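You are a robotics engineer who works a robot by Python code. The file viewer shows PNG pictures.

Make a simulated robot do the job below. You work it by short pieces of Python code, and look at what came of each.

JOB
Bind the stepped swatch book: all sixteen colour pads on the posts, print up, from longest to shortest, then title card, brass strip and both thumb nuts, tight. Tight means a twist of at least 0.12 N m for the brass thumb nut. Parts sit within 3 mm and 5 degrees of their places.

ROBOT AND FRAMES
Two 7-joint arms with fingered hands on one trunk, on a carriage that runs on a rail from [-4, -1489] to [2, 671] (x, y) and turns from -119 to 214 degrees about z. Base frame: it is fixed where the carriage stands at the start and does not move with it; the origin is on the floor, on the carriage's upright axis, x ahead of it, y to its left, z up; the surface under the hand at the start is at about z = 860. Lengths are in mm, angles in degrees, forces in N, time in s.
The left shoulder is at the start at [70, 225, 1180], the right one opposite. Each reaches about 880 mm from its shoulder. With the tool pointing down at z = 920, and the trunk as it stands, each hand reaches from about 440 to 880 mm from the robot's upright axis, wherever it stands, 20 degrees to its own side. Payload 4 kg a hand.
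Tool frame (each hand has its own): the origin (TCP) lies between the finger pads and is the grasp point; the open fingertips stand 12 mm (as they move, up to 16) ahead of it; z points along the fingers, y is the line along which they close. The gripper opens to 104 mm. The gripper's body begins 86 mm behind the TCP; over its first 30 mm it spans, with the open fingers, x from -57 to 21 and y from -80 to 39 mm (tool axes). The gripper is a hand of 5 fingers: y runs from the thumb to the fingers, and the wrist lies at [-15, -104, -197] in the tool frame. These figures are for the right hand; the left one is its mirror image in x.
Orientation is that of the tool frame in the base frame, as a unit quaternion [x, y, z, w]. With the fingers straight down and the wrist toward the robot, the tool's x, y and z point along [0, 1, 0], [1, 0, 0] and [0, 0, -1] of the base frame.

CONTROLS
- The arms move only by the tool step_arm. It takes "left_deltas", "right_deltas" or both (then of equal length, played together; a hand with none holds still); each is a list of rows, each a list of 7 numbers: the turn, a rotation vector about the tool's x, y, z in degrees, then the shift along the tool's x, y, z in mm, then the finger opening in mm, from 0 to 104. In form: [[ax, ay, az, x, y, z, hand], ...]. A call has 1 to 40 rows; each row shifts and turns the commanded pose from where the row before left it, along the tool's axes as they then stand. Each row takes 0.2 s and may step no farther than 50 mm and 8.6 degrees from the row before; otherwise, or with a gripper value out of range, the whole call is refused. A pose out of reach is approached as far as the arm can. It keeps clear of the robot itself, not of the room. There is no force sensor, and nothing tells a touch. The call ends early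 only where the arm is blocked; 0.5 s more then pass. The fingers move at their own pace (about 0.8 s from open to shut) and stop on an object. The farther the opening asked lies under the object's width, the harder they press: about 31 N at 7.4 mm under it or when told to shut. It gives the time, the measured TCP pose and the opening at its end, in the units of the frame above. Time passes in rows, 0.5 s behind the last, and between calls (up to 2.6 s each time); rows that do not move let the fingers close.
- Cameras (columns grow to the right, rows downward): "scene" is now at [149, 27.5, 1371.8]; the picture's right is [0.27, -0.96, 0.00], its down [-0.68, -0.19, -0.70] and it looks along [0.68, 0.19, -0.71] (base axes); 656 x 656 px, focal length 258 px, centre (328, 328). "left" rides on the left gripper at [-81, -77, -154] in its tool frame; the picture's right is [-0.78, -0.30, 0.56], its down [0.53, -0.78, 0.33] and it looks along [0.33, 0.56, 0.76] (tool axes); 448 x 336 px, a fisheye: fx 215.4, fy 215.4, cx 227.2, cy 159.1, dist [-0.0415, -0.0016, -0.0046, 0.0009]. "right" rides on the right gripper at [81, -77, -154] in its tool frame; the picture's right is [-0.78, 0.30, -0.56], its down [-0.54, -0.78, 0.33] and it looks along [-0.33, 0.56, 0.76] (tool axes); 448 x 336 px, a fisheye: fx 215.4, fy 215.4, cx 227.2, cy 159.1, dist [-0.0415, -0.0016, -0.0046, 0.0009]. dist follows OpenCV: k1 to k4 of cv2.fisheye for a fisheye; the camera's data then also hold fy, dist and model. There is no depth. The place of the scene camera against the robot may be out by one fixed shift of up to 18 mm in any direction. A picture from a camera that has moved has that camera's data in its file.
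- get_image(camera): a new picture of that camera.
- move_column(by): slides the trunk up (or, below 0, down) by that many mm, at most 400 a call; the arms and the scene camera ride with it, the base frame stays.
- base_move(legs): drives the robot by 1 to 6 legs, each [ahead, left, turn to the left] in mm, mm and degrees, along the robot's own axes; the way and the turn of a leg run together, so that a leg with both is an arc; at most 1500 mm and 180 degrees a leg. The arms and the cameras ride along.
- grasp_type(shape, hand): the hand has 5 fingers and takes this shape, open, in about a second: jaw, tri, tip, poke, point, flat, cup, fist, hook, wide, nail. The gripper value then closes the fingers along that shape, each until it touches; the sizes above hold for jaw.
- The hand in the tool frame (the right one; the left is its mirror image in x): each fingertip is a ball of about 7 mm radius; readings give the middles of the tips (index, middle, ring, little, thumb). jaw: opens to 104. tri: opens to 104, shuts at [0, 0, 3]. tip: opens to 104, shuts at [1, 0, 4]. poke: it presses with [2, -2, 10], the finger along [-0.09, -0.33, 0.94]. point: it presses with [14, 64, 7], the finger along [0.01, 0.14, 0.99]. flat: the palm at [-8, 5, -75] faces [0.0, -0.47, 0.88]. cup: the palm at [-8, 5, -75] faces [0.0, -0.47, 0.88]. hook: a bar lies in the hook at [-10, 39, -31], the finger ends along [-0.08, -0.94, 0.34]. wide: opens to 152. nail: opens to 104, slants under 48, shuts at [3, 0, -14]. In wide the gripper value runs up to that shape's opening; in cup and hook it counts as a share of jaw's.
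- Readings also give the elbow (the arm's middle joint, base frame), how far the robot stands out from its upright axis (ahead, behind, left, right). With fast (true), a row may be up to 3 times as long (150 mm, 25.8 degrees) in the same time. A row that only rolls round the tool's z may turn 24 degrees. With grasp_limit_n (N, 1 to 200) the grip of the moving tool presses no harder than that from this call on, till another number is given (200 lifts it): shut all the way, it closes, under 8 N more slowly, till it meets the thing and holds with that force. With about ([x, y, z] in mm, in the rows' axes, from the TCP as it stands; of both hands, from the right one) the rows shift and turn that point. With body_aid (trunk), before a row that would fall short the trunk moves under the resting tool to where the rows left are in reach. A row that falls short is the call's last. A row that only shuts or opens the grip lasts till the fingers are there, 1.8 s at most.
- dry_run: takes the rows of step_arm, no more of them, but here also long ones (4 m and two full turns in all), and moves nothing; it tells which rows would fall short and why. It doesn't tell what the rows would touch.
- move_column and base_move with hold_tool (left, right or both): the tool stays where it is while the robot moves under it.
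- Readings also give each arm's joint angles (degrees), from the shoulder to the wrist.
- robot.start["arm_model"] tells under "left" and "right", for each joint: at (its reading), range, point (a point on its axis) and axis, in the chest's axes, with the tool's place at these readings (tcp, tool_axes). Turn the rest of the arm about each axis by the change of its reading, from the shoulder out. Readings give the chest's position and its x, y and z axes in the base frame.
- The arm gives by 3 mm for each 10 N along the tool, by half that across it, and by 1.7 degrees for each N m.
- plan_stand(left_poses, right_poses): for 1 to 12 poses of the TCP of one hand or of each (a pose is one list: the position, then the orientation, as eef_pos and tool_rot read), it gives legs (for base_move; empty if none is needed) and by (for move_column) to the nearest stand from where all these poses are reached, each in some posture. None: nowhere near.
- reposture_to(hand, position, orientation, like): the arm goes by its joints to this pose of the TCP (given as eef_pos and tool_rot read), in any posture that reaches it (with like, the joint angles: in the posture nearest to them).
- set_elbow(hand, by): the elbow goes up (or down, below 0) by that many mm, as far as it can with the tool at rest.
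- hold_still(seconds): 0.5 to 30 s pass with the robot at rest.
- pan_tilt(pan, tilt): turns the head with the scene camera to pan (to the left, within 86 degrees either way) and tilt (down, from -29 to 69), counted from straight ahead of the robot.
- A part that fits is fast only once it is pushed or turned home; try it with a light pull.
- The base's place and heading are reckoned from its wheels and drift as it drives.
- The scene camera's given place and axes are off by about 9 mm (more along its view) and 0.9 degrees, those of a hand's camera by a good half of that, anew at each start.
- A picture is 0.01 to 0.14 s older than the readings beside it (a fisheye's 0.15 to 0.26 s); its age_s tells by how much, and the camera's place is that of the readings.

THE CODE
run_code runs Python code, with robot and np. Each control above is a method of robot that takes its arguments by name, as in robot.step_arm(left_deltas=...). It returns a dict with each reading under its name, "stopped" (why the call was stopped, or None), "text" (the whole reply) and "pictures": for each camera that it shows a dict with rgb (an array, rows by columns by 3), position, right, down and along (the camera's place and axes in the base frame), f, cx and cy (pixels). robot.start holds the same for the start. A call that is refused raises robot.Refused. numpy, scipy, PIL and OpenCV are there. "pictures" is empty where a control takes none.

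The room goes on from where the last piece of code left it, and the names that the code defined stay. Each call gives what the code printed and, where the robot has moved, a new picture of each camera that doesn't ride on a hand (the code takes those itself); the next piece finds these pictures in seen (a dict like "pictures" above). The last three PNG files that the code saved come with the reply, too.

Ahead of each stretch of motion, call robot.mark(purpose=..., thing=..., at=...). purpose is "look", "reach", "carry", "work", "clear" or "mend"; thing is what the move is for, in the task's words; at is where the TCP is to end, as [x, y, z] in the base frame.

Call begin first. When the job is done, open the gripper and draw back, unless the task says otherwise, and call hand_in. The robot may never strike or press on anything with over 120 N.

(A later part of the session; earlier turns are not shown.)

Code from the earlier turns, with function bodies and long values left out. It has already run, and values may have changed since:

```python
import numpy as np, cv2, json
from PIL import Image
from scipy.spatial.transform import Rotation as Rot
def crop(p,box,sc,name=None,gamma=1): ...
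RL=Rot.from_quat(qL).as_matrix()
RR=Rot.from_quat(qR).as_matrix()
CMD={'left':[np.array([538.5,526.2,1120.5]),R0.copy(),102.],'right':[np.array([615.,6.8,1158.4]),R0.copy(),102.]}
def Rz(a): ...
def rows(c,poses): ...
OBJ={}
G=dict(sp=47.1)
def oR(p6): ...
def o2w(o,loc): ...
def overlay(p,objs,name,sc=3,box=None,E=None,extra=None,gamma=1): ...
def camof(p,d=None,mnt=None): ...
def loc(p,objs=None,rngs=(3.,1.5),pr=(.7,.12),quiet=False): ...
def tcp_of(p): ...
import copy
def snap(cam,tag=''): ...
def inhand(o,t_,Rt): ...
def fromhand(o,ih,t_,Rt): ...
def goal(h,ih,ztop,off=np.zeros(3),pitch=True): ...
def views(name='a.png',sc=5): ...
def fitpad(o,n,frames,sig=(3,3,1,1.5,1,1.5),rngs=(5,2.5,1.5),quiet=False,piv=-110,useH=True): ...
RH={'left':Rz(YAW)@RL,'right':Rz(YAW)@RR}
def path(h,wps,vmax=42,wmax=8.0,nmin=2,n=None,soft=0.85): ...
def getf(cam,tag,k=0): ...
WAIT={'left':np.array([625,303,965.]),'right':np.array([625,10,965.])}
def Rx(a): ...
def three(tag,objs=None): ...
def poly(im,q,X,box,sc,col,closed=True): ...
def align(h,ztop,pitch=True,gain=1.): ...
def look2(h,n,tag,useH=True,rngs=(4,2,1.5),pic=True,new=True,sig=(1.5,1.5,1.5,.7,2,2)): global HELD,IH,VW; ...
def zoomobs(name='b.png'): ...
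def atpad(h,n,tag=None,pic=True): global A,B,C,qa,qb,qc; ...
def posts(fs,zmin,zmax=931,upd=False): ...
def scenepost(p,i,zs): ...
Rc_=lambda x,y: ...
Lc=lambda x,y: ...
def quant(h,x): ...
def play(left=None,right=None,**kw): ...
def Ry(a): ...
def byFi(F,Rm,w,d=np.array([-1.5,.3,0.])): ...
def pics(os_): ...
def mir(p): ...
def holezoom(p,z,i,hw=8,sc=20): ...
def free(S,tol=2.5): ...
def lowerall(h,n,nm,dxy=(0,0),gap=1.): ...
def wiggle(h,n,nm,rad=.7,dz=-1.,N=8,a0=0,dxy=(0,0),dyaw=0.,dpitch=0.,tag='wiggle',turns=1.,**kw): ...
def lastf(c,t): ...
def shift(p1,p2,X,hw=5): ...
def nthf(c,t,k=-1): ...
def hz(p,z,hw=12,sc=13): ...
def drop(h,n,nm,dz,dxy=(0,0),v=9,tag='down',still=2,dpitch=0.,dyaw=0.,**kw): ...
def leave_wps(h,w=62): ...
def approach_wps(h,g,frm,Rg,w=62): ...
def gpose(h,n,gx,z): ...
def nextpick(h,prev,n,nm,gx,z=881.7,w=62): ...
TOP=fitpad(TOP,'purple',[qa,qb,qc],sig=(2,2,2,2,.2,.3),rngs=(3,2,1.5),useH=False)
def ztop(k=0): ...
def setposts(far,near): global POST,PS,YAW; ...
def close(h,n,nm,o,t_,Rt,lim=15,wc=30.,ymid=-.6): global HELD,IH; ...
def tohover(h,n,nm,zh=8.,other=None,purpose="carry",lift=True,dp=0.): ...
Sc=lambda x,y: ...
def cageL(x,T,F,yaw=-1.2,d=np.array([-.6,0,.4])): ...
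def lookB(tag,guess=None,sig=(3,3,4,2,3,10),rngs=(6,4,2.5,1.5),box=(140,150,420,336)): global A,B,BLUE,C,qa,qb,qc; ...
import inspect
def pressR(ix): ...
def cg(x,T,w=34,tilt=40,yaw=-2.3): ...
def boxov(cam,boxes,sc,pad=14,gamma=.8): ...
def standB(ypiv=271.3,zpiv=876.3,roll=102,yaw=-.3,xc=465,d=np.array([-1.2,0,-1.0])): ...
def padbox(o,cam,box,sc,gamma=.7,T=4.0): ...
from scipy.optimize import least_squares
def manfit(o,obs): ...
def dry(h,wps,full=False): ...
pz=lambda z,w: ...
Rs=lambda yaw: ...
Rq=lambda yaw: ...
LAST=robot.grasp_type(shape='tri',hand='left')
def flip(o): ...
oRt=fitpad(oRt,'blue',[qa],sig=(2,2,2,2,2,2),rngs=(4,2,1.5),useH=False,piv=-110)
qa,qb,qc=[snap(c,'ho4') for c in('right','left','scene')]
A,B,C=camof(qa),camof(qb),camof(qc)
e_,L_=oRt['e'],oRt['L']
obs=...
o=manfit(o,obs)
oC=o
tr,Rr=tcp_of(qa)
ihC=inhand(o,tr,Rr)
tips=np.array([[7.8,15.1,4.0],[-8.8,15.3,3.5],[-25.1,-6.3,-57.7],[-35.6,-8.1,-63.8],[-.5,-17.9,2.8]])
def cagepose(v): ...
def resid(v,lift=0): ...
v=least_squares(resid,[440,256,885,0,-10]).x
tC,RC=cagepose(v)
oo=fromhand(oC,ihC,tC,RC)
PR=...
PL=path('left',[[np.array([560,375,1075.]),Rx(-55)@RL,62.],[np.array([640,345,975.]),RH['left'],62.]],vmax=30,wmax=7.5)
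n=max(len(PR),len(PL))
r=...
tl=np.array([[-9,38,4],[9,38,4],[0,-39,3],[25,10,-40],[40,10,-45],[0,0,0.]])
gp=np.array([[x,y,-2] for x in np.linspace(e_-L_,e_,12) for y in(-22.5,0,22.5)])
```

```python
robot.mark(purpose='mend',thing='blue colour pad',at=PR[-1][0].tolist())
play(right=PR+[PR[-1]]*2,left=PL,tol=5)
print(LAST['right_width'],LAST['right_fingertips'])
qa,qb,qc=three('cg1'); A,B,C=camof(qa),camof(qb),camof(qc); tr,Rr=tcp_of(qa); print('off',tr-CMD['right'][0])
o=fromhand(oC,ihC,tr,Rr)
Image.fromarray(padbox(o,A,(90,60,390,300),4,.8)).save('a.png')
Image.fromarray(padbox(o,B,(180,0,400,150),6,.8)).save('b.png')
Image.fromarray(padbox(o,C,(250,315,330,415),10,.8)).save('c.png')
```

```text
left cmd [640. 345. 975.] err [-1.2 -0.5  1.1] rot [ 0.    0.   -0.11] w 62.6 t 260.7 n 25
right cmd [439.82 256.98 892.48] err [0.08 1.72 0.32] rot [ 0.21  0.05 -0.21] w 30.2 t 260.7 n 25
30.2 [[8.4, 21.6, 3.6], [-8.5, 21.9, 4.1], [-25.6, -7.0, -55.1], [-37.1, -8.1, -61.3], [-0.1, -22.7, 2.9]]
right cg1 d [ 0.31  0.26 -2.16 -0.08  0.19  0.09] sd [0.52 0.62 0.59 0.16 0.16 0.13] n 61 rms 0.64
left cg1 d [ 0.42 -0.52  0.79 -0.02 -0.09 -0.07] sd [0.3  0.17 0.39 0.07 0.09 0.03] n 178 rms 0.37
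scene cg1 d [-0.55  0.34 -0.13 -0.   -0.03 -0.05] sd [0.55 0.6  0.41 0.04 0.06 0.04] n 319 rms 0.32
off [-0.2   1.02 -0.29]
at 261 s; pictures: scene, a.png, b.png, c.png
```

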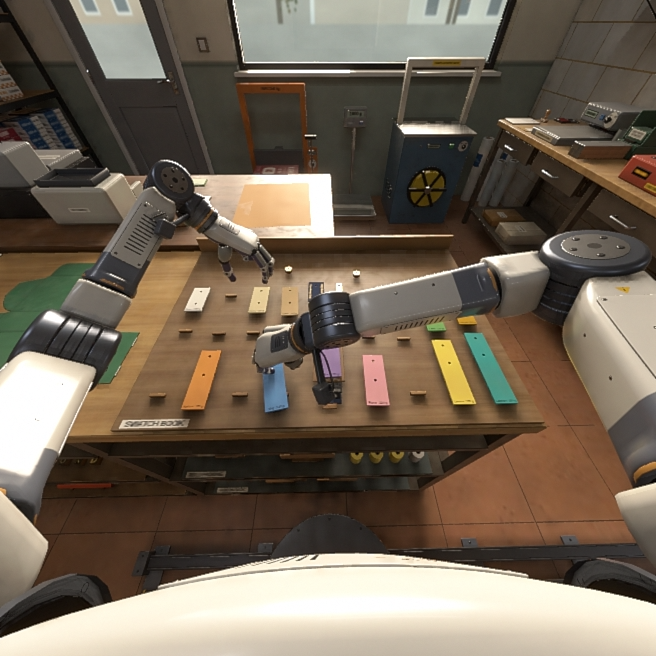

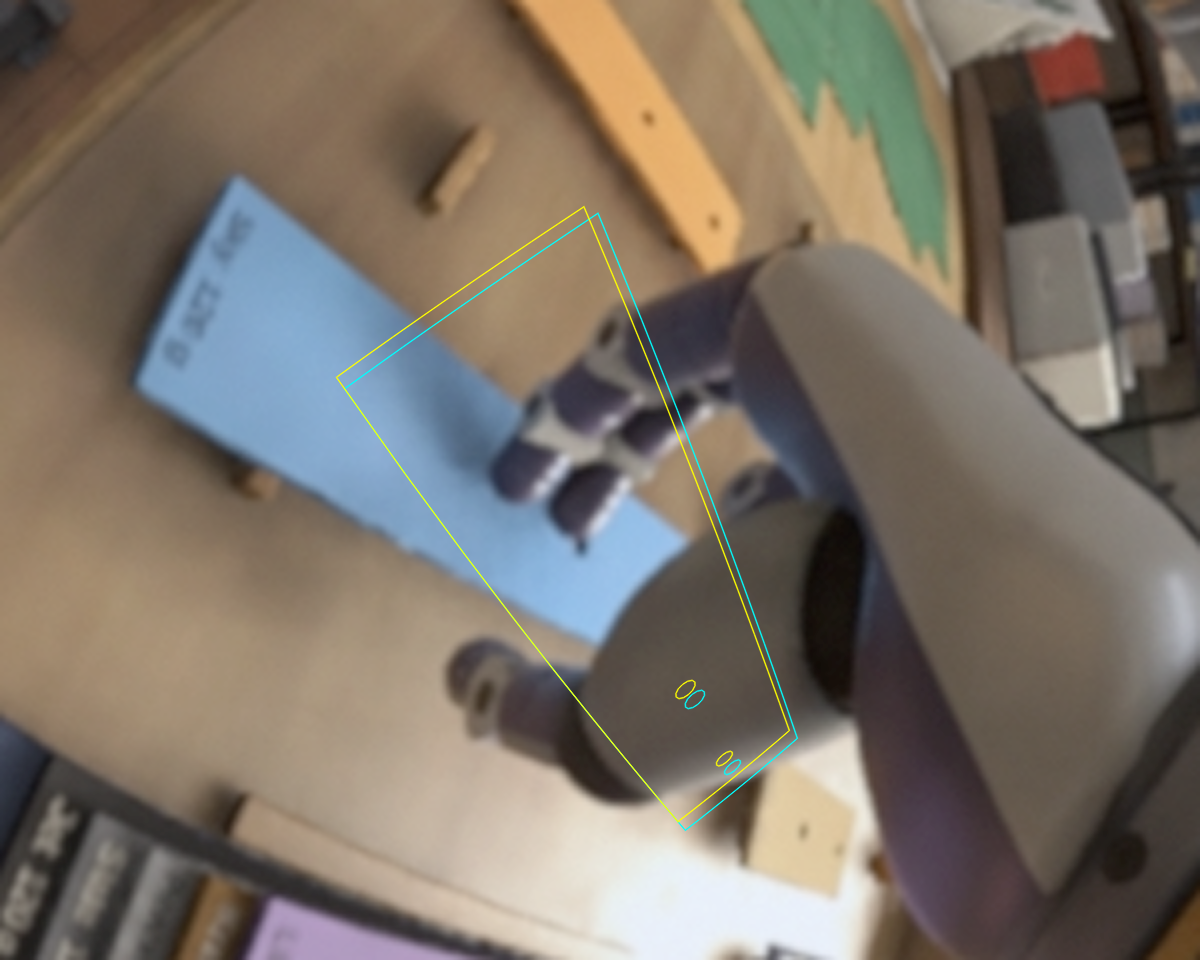

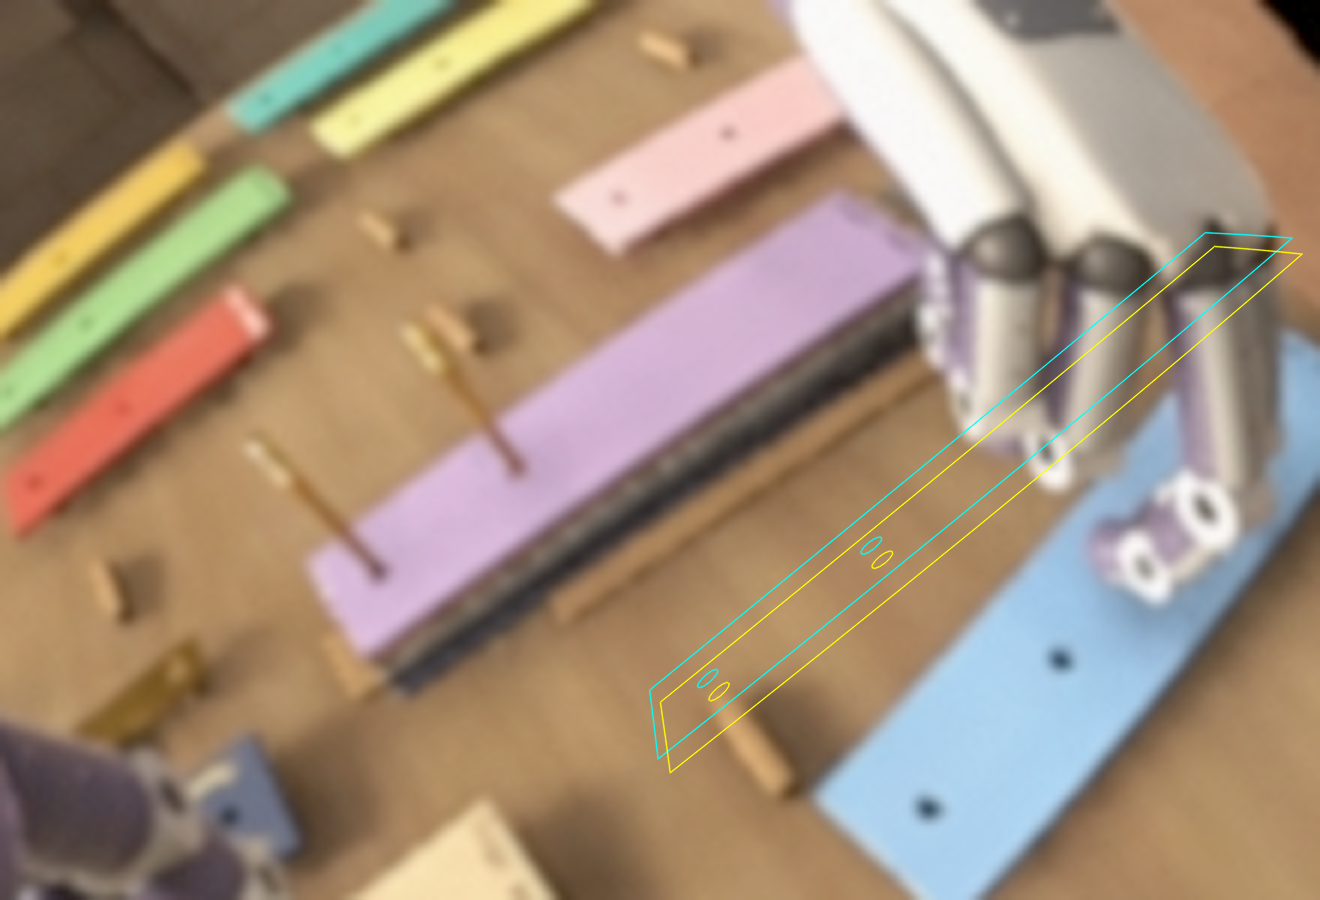

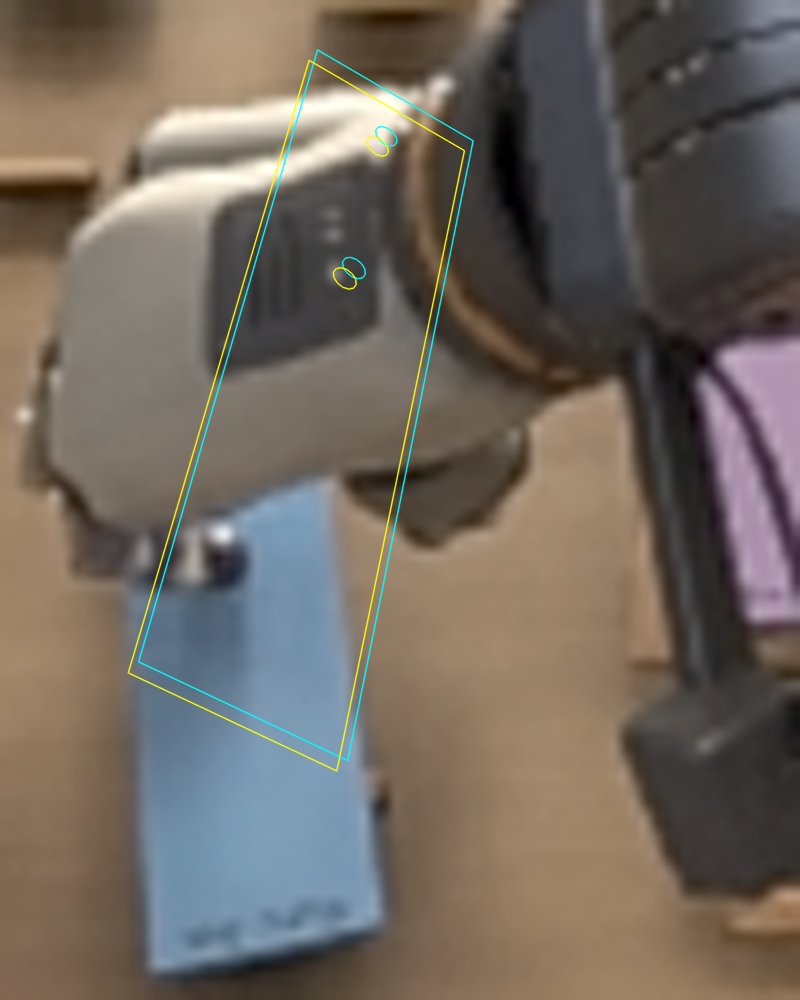

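```python
obs=[(A,(90,60),4,(237,176),(e_-L_,22.5,0)),(A,(90,60),4,(136,384),(e_-L_,-22.5,0)),(A,(90,60),4,(582,548),(-48.3,0,0)),(B,(180,0),6,(1060,660),(-48.3,0,0)),(B,(180,0),6,(929,808),(0,0,0)),(B,(180,0),6,(812,798),(e_,-22.5,0)),(C,(250,315),10,(150,972),(e_-L_,22.5,0)),(C,(250,315),10,(385,930),(e_-L_,-22.5,0))]
o=copy.deepcopy(oC); o['p']=np.array([520,290,873,10,3,0.]); BLUE=manfit(o,obs)
o=fitpad(BLUE,'blue',[qa,qb,qc],sig=(2,2,2,2,2,3),rngs=(3,1.5),useH=True,piv=-80); o.pop('M',None); BLUE=o
print(o2w(o,[[e_,22.5,0],[e_,-22.5,0],[e_-L_,22.5,0],[e_-L_,-22.5,0],[e_-L_/2,0,0]]))
print(np.array(LAST['right_fingertips'])@Rr.T+tr)
Image.fromarray(np.hstack([overlay(A,[o],None,2,gamma=.8),overlay(B,[o],None,2,gamma=.8)])).save('a.png')
```

```text
[520.34 296.06 872.48  11.66   2.99   1.29] res [-0.2 -0.5 -0.3 -0.3 -0.1 -0.9 -0.6  0.  -0.9  0.2 -0.5  0.4  0.8 -0.1  0.4 -0.7]
blue pose [519.29 295.85 872.03  11.5    3.03   0.56] dx [-1.09  0.01 -0.38 -0.16  0.04 -0.72] sd [0.25 0.17 0.33 0.17 0.3  0.73]
    right s0:14/0.01 s1:22/-0.26 s3:2/1.73 H None []
    left s0:28/-0.24 s1:15/-0.10 s2:7/-0.20 s3:4/-0.25 H [0. 1.] [-0.06 -0.04 -0.08  0.08]
    scene s0:7/-0.43 s1:1/0.00 H None []
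[[530.55 321.09 871.41]
 [539.49 277.   870.96]
 [343.52 283.05 881.52]
 [352.47 238.95 881.08]
 [441.51 280.02 876.24]]
[[431.98 279.37 886.27]
 [448.22 280.2  890.88]
 [447.66 251.13 952.42]
 [456.79 250.31 961.79]
 [441.34 235.35 889.4 ]]
at 261 s; pictures: a.png
```

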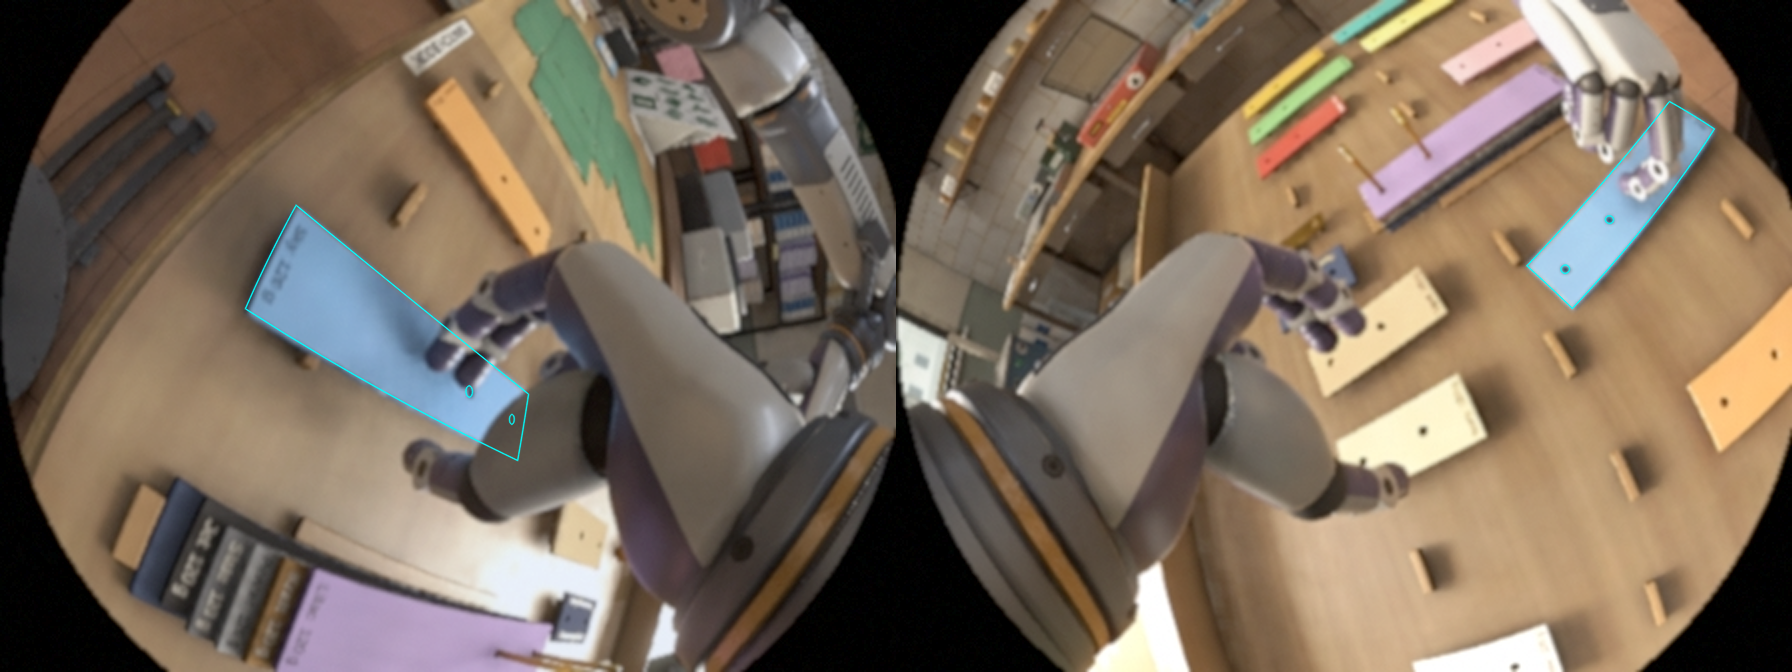

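```python
BLUE['p'][2]+=.6
OBJ['blue']=copy.deepcopy(BLUE)
g,Rg=gpose('right','blue',122,880.6); p0,Rc,_=CMD['right']; print(g)
Rm=Rz(6)@Ry(-9)@RR
P=path('right',[[np.array([424,263,900.]),Rm,62.],[g+[0,0,13],Rg,62.],[g,Rg,62.]],vmax=10,wmax=5,soft=.7)
robot.mark(purpose='mend',thing='blue colour pad',at=g.tolist())
play(right=P+[P[-1]]*2,left=path('left',[[np.array(WAIT['left'],float),RH['left'],62.]],vmax=10))
o,t_,Rt=atpad('right','blue'); print(t_, Rt.T@(o2w(o,[-122,0,0])-t_))
```

```text
[401.17 272.73 881.2 ]
left cmd [625. 303. 965.] err [-0.2 -1.3  0.2] rot [ 0.    0.   -0.11] w 62.6 t 263.0 n 11
right cmd [401.17 272.73 881.2 ] err [0.63 1.27 0.7 ] rot [ 0.01 -0.11  0.09] w 61.4 t 263.0 n 11
right at blue d [ 0.16  0.81 -1.73 -0.06  0.08 -0.08] sd [0.26 0.32 0.47 0.13 0.15 0.13] n 53 rms 0.44
left at blue d [ 1.04 -0.49  1.09  0.21 -0.05 -0.02] sd [0.25 0.16 0.36 0.07 0.08 0.04] n 197 rms 0.38
scene at blue d [-0.51  0.46 -0.22 -0.01 -0.04 -0.04] sd [0.54 0.59 0.42 0.04 0.06 0.04] n 337 rms 0.39
off [-1.03  0.53  0.54]
blue pose [519.46 295.86 872.63  11.46   3.     0.57] dx [ 0.15  0.09 -0.06 -0.04 -0.03  0.  ] sd [0.28 0.17 0.24 0.14 0.15 0.29]
    right s0:6/-0.02 s1:14/-0.35 s2:4/-0.12 s3:7/-0.15 H None []
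    left s0:19/-0.33 s1:19/-0.00 s2:7/-0.03 H None []
    scene  H None []
in hand [-121.44   -1.71    9.03]
[400.14 273.25 881.74] [ 0.4  -1.55  2.72]
at 263 s; pictures: scene, a.png
```

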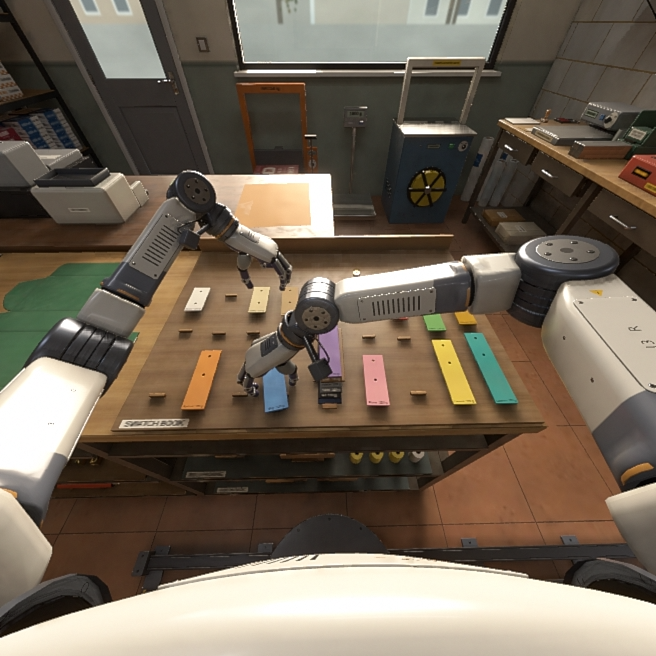

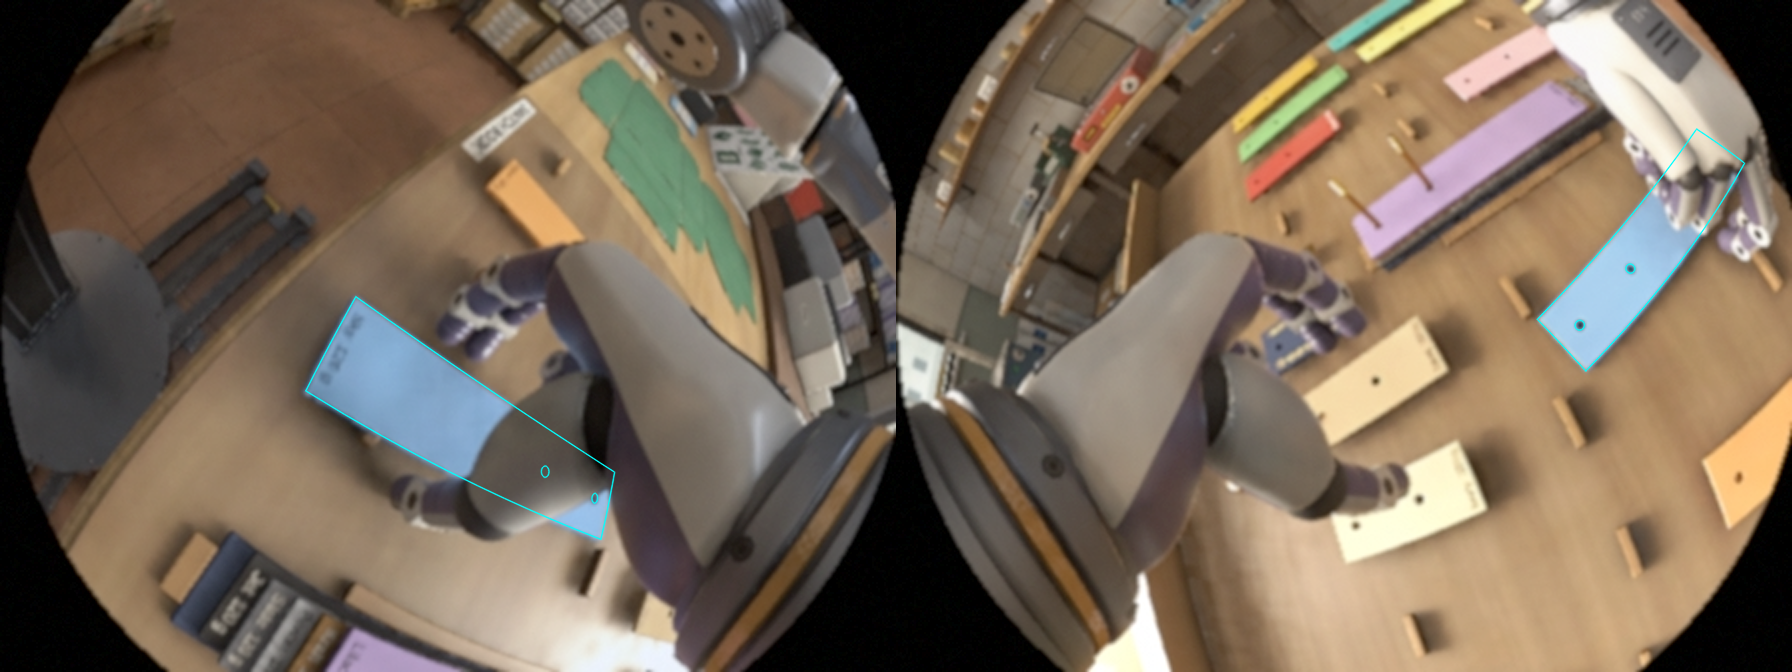

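```python
p0,Rc,w=CMD['right']; p1=p0+[0,0,-1.9]
robot.mark(purpose='mend',thing='blue colour pad',at=p1.tolist())
r=play(right=[[p1,Rc,w],[p1,Rc,w],[p1,Rc,30.]],grasp_limit_n=15); print(r['right_fingertips'])
qa=snap('right','g2'); loc(qa,pr=(1.,.2)); t2,R2=tcp_of(qa); print(t2)
HELD=copy.deepcopy(o); OBJ.pop('blue'); IH=inhand(o,t2,R2); IH[0][1]=-.6; G['own']='right'
assert 35<r['right_width']<43
R1=Rc@Ry(-7)  # tool y of the right hand points left, so this raises the head
print((R1@[-1,0,0]))
P=path('right',[[p1+[0,0,8],R1,30.]],vmax=4,wmax=3)
play(right=P+[P[-1]]*2)
S=look2('right','blue','lift',pic=False,sig=(2,2,4,1.5,5,3),rngs=(6,3,1.5),useH=True); print(IH[0],Rot.from_matrix(IH[1]@np.diag([-1,1,-1])).as_euler('ZYX',degrees=True),LAST['right_fingertips'])
Image.fromarray(np.hstack([overlay(camof(VW[0]),[HELD],None,2,gamma=.8),overlay(camof(VW[1]),[HELD],None,2,gamma=.8)])).save('a.png')
```

```text
right cmd [401.17 272.73 879.3 ] err [0.73 0.77 2.2 ] rot [-0.09 -0.24  0.09] w 41.6 t 264.1 n 3
[[9.4, 25.5, 4.0], [-7.9, 26.9, 3.7], [-25.6, -7.0, -55.1], [-37.1, -8.1, -61.3], [0.0, -30.6, 4.0]]
right g2 d [-1.24  1.61 -1.63 -0.1   0.14 -0.16] sd [0.26 0.33 0.47 0.13 0.15 0.12] n 52 rms 0.51
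[399.4  273.8  880.67]
[0.97 0.2  0.12]
right cmd [401.17 272.73 887.3 ] err [ 0.43  1.37 -0.  ] rot [0.09 0.09 0.01] w 37.9 t 265.9 n 7
off [-0.85 -0.22  0.1 ] [-0.11  0.11  0.1 ] sd [0.6  0.88 0.66] | by hand: err [-78.12 140.83 -77.18 130.3 ] z [893.86 890.66]
blue pose [519.79 297.25 892.18  12.12  -3.49  -1.31] dx [-0.12 -0.24 -1.02  0.48  0.31 -2.02] sd [0.19 0.24 0.39 0.16 0.28 1.21]
    right s0:6/0.16 s1:1/-1.87 s2:3/0.09 s3:7/0.18 H None []
    left s0:19/-0.09 s1:20/0.01 s2:7/-0.28 H [0. 1.] [-0.13 -0.01 -0.    0.21]
    scene s0:6/-0.43 s1:6/0.22 s3:7/0.31 H None []
FIT err [-78.41 141.6  -77.41 130.67] z [892.18 889.24] edges [17, 46, 19] in-hand move [0.33 0.81 1.65] width 37.9
[-121.7     0.21    9.85] [-0.52  3.38  1.16] [[8.3, 25.5, 4.5], [-7.2, 25.0, 4.3], [-25.1, -4.7, -65.3], [-37.3, -5.8, -70.2], [0.0, -29.6, 2.8]]
at 266 s; pictures: scene, a.png
```

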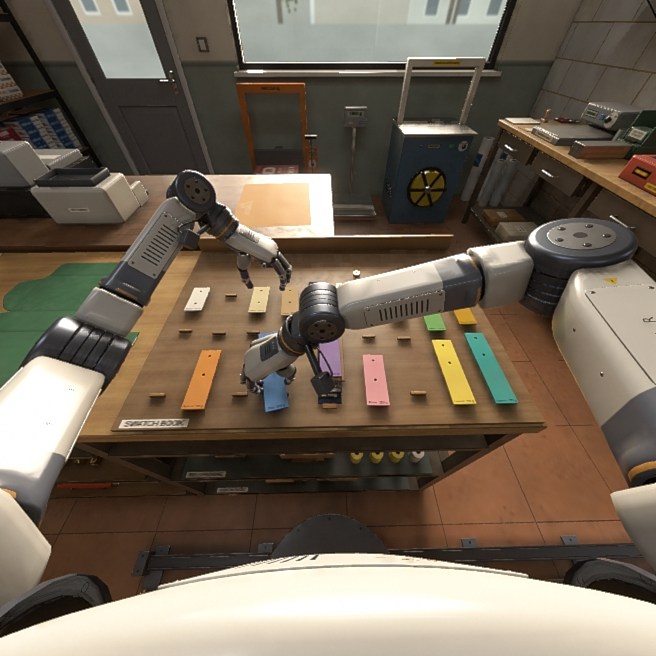

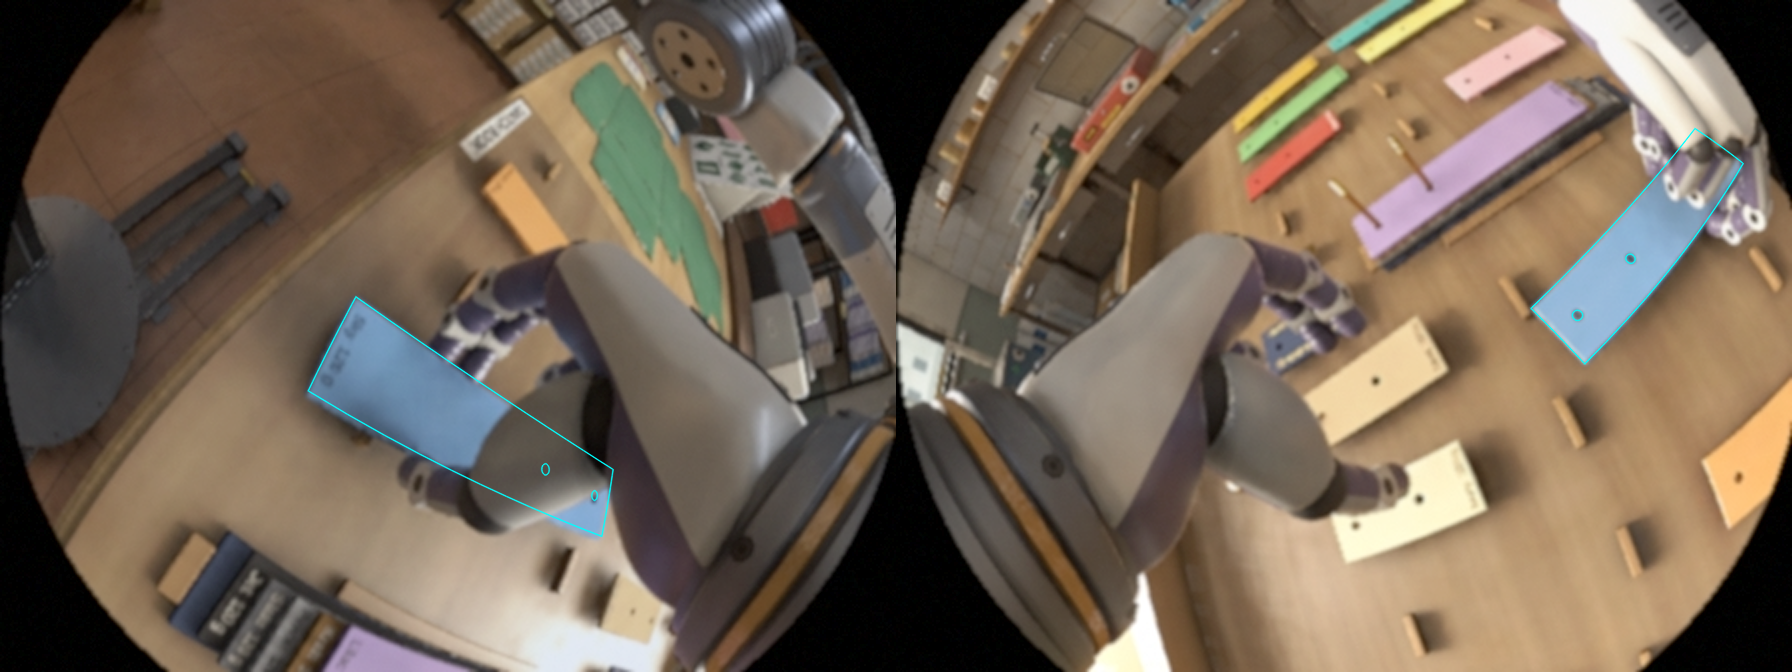

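```python
Ro=oR(np.array([0,0,0,-.7,0,0])); po=np.array([544.5,256.5,880.4]); Rh=Ro@IH[1].T; tg=po-Rh@IH[0]-np.array([-1,.3,0.]); print(tg)
p0,Rc,w=CMD['right']
Rm=Rot.from_rotvec(Rot.from_matrix(Rh@Rc.T).as_rotvec()*.85).as_matrix()@Rc
P=path('right',[[np.r_[p0[:2]*.1+tg[:2]*.9,887.],Rm,w],[tg,Rh,w]],vmax=9,wmax=4)
robot.mark(purpose='mend',thing='blue colour pad',at=tg.tolist())
play(right=P+[P[-1]]); print(LAST['right_width'])
play(right=[[tg,Rh,62.]])
o=copy.deepcopy(HELD); o.pop('M',None); o['p']=np.r_[po[:2],880,-.7,0,0]; OBJ['blue']=o
g,Rg=gpose('right','blue',58,881.2)
robot.mark(purpose='reach',thing='blue colour pad',at=g.tolist())
P=path('right',[[g*.5+tg*.5+[0,0,2.5],Rg,62.],[g,Rg,62.]],vmax=18)
play(right=P+[P[-1]]*2)
o,t_,Rt=atpad('right','blue'); print(t_)
```

```text
[423.45 258.52 883.06]
right cmd [423.45 258.52 883.06] err [-0.25  0.78 -0.26] rot [-0.01 -0.17 -0.13] w 37.9 t 267.6 n 7
37.9
right cmd [423.45 258.52 883.06] err [-0.35  0.78 -0.06] rot [-0.01 -0.28 -0.02] w 63.3 t 268.9 n 1
right cmd [488.13 258.41 881.8 ] err [ 0.67  0.89 -0.1 ] rot [ 0.11 -0.12 -0.45] w 63.2 t 270.7 n 8
right at blue d [-0.3   1.08 -2.51 -0.28 -0.04  0.26] sd [0.16 0.17 0.34 0.09 0.12 0.06] n 111 rms 0.42
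left at blue d [ 1.67 -0.1   0.58  0.1  -0.09  0.02] sd [0.3  0.19 0.34 0.07 0.1  0.05] n 133 rms 0.43
scene at blue d [-0.21  0.24 -0.04  0.01  0.   -0.04] sd [0.52 0.51 0.41 0.04 0.06 0.03] n 419 rms 0.23
off [0.45 1.74 0.61]
blue pose [544.39 256.07 880.18  -0.91  -0.1    0.03] dx [-0.1  -0.02 -0.01 -0.21 -0.1   0.03] sd [0.18 0.12 0.19 0.14 0.16 0.27]
    right s0:20/0.01 s1:18/-0.04 s3:7/0.12 H None []
    left s0:19/0.06 s1:8/0.03 s2:4/0.22 s3:7/-0.01 H None []
    scene s0:24/0.01 s1:23/0.06 s3:7/-0.09 H None []
in hand [-55.87  -3.27   2.33]
[488.57 260.14 882.41]
at 271 s; pictures: scene, a.png
```

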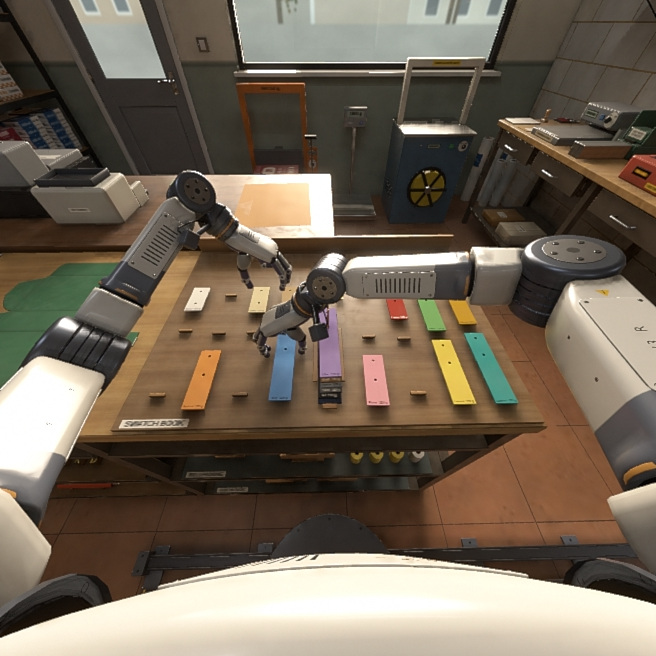

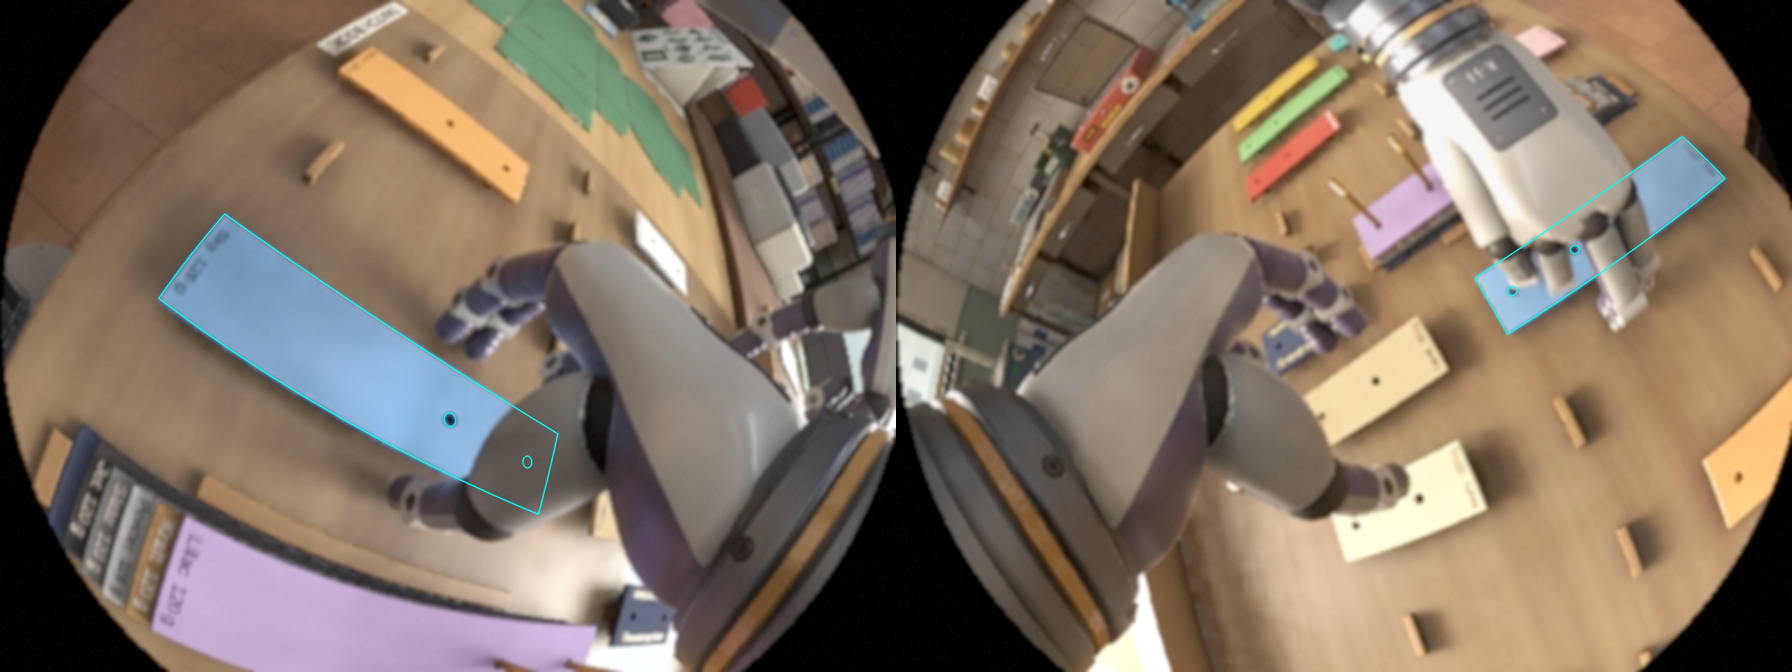

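```python
p0,Rc,w=CMD['right']; dd=np.array([-3.3,-1.8,-1.1]); p1=p0+dd
robot.mark(purpose='reach',thing='blue colour pad',at=p1.tolist())
play(right=[[p1,Rc,w]]*3)
qa=snap('right','g3'); loc(qa,pr=(1.,.2)); t_,Rt=tcp_of(qa); print(inhand(o,t_,Rt)[0])
close('right','blue','blue colour pad',o,t_,Rt)
P=path('right',[[p1+[0,0,12],Rc,30.]],vmax=8); robot.mark(purpose='carry',thing='blue colour pad',at=P[-1][0].tolist())
play(right=P+[P[-1]]*2)
S=look2('right','blue','lift',pic=False,sig=(2,2,3,1.5,4,3),rngs=(5,3,1.5),useH=True)
def ihrep(h):
    R_=IH[1]; s=(-IH[0])@R_[:,0]; c=IH[0]+R_[:,0]*s; print('gx',round(-s,1),'pinch y,z',c[1:],'ypr',Rot.from_matrix(R_@np.diag([-1,1,-1] if h=='right' else [1,-1,-1])).as_euler('ZYX',degrees=True))
ihrep('right')
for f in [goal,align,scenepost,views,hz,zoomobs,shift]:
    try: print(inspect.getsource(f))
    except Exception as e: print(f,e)
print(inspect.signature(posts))
```

```text
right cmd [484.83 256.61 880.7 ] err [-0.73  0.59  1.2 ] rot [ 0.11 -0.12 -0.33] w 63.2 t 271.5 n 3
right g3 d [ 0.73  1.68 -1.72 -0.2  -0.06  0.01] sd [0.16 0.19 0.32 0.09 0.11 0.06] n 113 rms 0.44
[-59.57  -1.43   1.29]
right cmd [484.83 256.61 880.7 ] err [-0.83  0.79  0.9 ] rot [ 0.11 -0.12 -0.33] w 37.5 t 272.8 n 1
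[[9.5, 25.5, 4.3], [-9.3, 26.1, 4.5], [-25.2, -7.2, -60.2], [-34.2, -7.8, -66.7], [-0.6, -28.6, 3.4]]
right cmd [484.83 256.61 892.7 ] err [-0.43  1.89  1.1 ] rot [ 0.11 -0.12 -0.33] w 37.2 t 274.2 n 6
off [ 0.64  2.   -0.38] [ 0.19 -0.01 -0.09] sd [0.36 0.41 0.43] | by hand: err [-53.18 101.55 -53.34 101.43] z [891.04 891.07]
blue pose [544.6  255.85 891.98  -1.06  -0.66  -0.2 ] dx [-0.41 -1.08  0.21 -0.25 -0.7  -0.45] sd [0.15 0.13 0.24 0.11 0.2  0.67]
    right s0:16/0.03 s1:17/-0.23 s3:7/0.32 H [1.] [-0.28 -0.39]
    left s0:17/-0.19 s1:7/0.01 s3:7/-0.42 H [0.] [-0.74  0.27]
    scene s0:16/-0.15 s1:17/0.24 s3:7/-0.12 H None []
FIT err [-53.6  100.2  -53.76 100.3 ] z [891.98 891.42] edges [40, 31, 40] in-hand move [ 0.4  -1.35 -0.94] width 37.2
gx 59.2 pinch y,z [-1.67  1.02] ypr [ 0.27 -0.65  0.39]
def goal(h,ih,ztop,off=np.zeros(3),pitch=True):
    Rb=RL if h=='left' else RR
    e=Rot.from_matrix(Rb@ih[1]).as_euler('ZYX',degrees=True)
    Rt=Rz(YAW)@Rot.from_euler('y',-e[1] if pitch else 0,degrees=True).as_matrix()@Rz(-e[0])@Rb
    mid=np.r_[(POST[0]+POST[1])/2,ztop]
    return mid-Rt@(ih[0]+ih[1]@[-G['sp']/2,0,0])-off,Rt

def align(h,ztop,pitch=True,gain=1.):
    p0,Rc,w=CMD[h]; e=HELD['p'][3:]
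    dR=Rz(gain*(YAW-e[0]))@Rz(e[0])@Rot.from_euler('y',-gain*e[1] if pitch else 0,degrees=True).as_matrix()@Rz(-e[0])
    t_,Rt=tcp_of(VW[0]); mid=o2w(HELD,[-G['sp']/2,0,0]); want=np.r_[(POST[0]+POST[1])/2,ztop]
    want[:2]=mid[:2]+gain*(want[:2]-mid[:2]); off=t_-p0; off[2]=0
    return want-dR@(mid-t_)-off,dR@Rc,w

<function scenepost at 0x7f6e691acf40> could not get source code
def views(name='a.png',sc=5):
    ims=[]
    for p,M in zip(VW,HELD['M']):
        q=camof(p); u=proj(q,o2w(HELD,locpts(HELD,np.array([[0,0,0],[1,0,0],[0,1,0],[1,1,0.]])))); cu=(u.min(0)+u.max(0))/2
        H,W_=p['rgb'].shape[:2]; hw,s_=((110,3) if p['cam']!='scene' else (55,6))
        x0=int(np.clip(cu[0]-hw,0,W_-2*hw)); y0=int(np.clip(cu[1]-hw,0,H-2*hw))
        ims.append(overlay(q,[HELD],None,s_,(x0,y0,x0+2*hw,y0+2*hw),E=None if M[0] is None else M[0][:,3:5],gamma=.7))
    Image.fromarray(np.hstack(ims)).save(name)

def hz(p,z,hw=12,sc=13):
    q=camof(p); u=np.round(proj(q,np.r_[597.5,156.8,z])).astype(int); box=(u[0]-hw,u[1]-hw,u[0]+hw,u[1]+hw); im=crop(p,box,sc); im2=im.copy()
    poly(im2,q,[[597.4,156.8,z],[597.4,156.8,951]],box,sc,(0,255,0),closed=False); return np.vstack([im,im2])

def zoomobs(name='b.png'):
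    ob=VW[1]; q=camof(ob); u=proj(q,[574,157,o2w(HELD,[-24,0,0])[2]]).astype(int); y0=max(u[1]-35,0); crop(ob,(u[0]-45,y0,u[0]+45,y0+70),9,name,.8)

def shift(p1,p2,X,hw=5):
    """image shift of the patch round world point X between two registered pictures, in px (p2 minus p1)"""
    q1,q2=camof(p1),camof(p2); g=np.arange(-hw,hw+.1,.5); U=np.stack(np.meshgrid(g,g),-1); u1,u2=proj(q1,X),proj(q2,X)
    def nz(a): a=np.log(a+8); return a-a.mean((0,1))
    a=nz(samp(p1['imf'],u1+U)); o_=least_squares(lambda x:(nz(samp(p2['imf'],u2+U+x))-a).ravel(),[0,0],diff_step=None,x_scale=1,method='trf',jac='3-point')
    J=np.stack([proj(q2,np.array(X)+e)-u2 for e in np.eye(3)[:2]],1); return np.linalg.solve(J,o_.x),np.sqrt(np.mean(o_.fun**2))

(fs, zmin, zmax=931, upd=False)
at 274 s; pictures: scene
```

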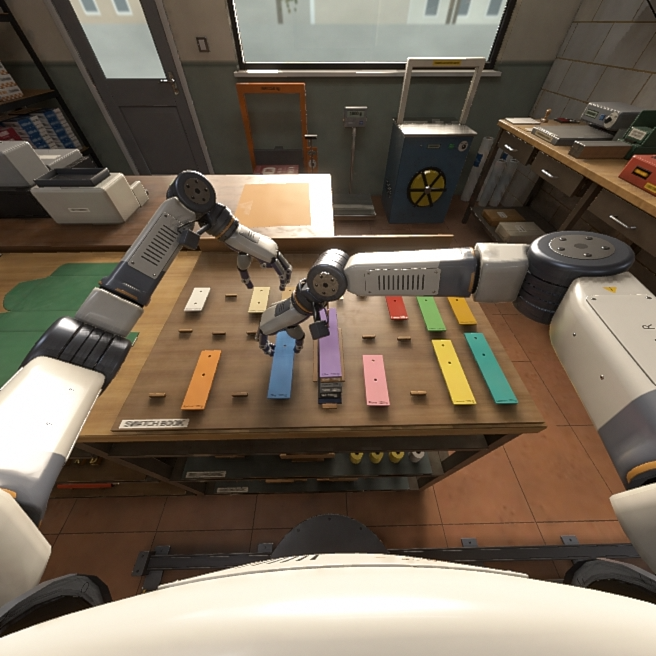

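```python
fr=[getf('right','bb14'),getf('right','bb23'),getf('right','bb17'),getf('left','cg1'),getf('left','at blue',-2),getf('left','at blue',-1),VW[1]]
print([(p['cam'],p['tag']) for p in fr])
print(posts(fr,897))
print(posts([fr[0],fr[3]],897)); print(posts([fr[1],fr[4]],897))
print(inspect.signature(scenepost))
for tg_ in('bb14','bb23'):
    q_=getf('scene',tg_); print(scenepost(q_,0,933,946),scenepost(q_,1,933,946))
TOP=fitpad(TOP,'purple',[fr[0],fr[1],fr[3],fr[4],getf('scene','bb23')],sig=(2,2,.5,1.5,.3,.3),rngs=(4,2,1.5),useH=False); TOP.pop('M',None); print(o2w(TOP,[[0,0,0],[-48.3,0,0]]))
```

```text
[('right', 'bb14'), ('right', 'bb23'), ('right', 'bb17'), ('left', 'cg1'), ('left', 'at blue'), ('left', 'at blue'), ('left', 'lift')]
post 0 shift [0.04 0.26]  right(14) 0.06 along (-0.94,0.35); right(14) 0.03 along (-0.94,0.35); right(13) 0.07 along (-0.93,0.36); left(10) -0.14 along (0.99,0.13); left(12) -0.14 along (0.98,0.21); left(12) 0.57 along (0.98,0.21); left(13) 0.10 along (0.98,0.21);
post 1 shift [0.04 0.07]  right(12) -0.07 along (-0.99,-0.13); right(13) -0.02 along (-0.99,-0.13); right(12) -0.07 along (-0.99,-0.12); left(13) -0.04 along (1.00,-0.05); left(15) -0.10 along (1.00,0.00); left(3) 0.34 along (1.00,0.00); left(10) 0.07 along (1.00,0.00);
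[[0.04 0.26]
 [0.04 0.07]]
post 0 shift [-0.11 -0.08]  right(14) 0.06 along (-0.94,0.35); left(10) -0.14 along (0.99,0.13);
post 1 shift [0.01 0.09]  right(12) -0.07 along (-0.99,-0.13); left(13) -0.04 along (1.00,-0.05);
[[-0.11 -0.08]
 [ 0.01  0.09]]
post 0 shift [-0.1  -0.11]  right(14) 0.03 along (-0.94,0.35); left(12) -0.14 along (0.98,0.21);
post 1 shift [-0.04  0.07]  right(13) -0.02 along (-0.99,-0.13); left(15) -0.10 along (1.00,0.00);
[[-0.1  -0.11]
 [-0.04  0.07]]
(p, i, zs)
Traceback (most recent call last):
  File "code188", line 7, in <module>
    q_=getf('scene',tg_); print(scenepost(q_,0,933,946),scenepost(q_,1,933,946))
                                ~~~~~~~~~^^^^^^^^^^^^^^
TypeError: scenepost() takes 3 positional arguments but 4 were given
at 274 s; pictures: none, as the robot has not moved
```

```python
for tg_ in('bb0','bb14','bb23','bb20'):
    q_=getf('scene',tg_); print(tg_,scenepost(q_,0,np.linspace(933,946,8)),scenepost(q_,1,np.linspace(933,946,8)))
print(TOP['p'])
TOP=fitpad(TOP,'purple',[fr[0],fr[1],fr[3],fr[4],getf('scene','bb23')],sig=(2,2,.5,1.5,.3,.3),rngs=(4,2,1.5),useH=False); TOP.pop('M',None); print(o2w(TOP,[[0,0,0],[-48.3,0,0]]))
q_=camof(getf('scene','bb23')); box=(316,290,342,326); im=crop(q_,box,26).copy()
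for p_ in PS: poly(im,q_,[[p_[0],p_[1],892],[p_[0],p_[1],951]],box,26,(0,255,0),closed=False)
Image.fromarray(im).save('a.png')
```

```text
bb0 [[933.    -0.18  88.78 154.83 133.44]
 [934.86  -0.24  86.57 155.82 138.43]
 [936.71  -0.3   84.39 156.02 142.68]
 [938.57  -0.35  82.24 156.09 146.51]
 [940.43  -0.37  83.77 157.08 147.63]
 [942.29  -0.4   85.67 157.56 147.94]
 [944.14  -0.43  88.63 156.59 144.7 ]
 [946.    -0.44  85.81 156.41 142.42]] [[933.    -0.12  94.09 174.57 172.15]
 [934.86  -0.17  93.18 174.5  171.98]
 [936.71  -0.24  98.75 174.5  172.2 ]
 [938.57  -0.2  100.63 175.48 172.63]
 [940.43  -0.11 101.83 176.59 173.17]
 [942.29  -0.01 100.54 177.39 173.31]
 [944.14   0.07 102.15 178.   173.54]
 [946.     0.06 106.48 178.24 175.01]]
bb14 [[933.    -0.21  92.17 156.6  137.43]
 [934.86  -0.22  94.09 157.1  142.53]
 [936.71  -0.3   93.39 158.02 145.86]
 [938.57  -0.38  92.35 159.01 148.75]
 [940.43  -0.42  91.44 160.32 149.67]
 [942.29  -0.45  91.14 160.42 149.45]
 [944.14  -0.46  91.87 158.86 145.78]
 [946.    -0.43  90.64 158.77 143.83]] [[933.    -0.15  93.68 176.44 174.71]
 [934.86  -0.22  94.61 176.74 175.01]
 [936.71  -0.29 103.32 177.05 175.53]
 [938.57  -0.2  103.83 177.87 176.16]
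 [940.43  -0.07 104.25 178.7  176.8 ]
 [942.29   0.26 113.37 179.52 177.17]
 [944.14   0.38 118.69 180.09 177.61]
 [946.     0.   116.52 180.37 178.12]]
bb23 [[933.    -0.03  88.77 153.13 135.28]
 [934.86  -0.08  92.19 154.63 138.75]
 [936.71  -0.12  95.99 156.19 142.91]
 [938.57  -0.17  95.71 157.93 145.01]
 [940.43  -0.21  94.02 159.03 146.8 ]
 [942.29  -0.25  88.84 159.12 147.42]
 [944.14  -0.3   84.04 158.52 146.19]
 [946.    -0.36  79.71 157.49 142.44]] [[933.    -0.03  94.75 177.18 176.66]
 [934.86  -0.07  93.49 177.5  176.89]
 [936.71  -0.1   99.54 179.38 177.61]
 [938.57  -0.1  105.2  180.99 178.4 ]
 [940.43   0.16 109.57 181.75 178.16]
 [942.29   0.41 117.29 182.2  178.13]
 [944.14   0.43 120.38 182.24 178.69]
 [946.     0.37 116.74 181.49 179.36]]
bb20 [[933.    -0.16  89.05 155.7  135.44]
 [934.86  -0.22  89.06 157.52 140.62]
 [936.71  -0.24  90.86 157.15 143.88]
 [938.57  -0.26  92.96 157.1  146.64]
 [940.43  -0.31  93.34 158.74 147.43]
 [942.29  -0.36  94.13 159.51 147.23]
 [944.14  -0.39  95.59 159.01 143.63]
 [946.    -0.38  93.04 158.87 141.88]] [[933.    -0.08  91.65 177.37 176.1 ]
 [934.86  -0.16  93.06 177.95 176.  ]
 [936.71  -0.26 103.07 178.48 176.14]
 [938.57  -0.17 105.49 178.47 177.18]
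 [940.43  -0.05 107.4  178.7  178.42]
 [942.29   0.25 114.   179.76 178.04]
 [944.14   0.4  119.05 180.62 178.02]
 [946.     0.07 115.44 181.23 179.06]]
[598.07 155.29 892.2   -0.79   0.01  -0.07]
purple pose [598.17 156.35 892.2    0.73   0.02   0.19] dx [ 0.1  -1.85  0.03  1.51  0.02  0.26] sd [0.18 0.11 0.13 0.09 0.12 0.25]
    right s0:31/-0.05 s2:5/0.07 s3:1/0.13 H None []
    right s0:31/-0.08 s2:5/0.05 s3:3/-0.04 H None []
    left s0:29/-0.04 s1:31/0.11 s2:7/-0.03 s3:1/0.41 H None []
    left s0:33/0.17 s1:32/-0.02 s2:7/-0.13 s3:5/-0.17 H None []
    scene s0:33/0.20 s2:3/0.26 H None []
[[598.17 156.35 892.2 ]
 [549.87 155.73 892.22]]
at 274 s; pictures: a.png
```

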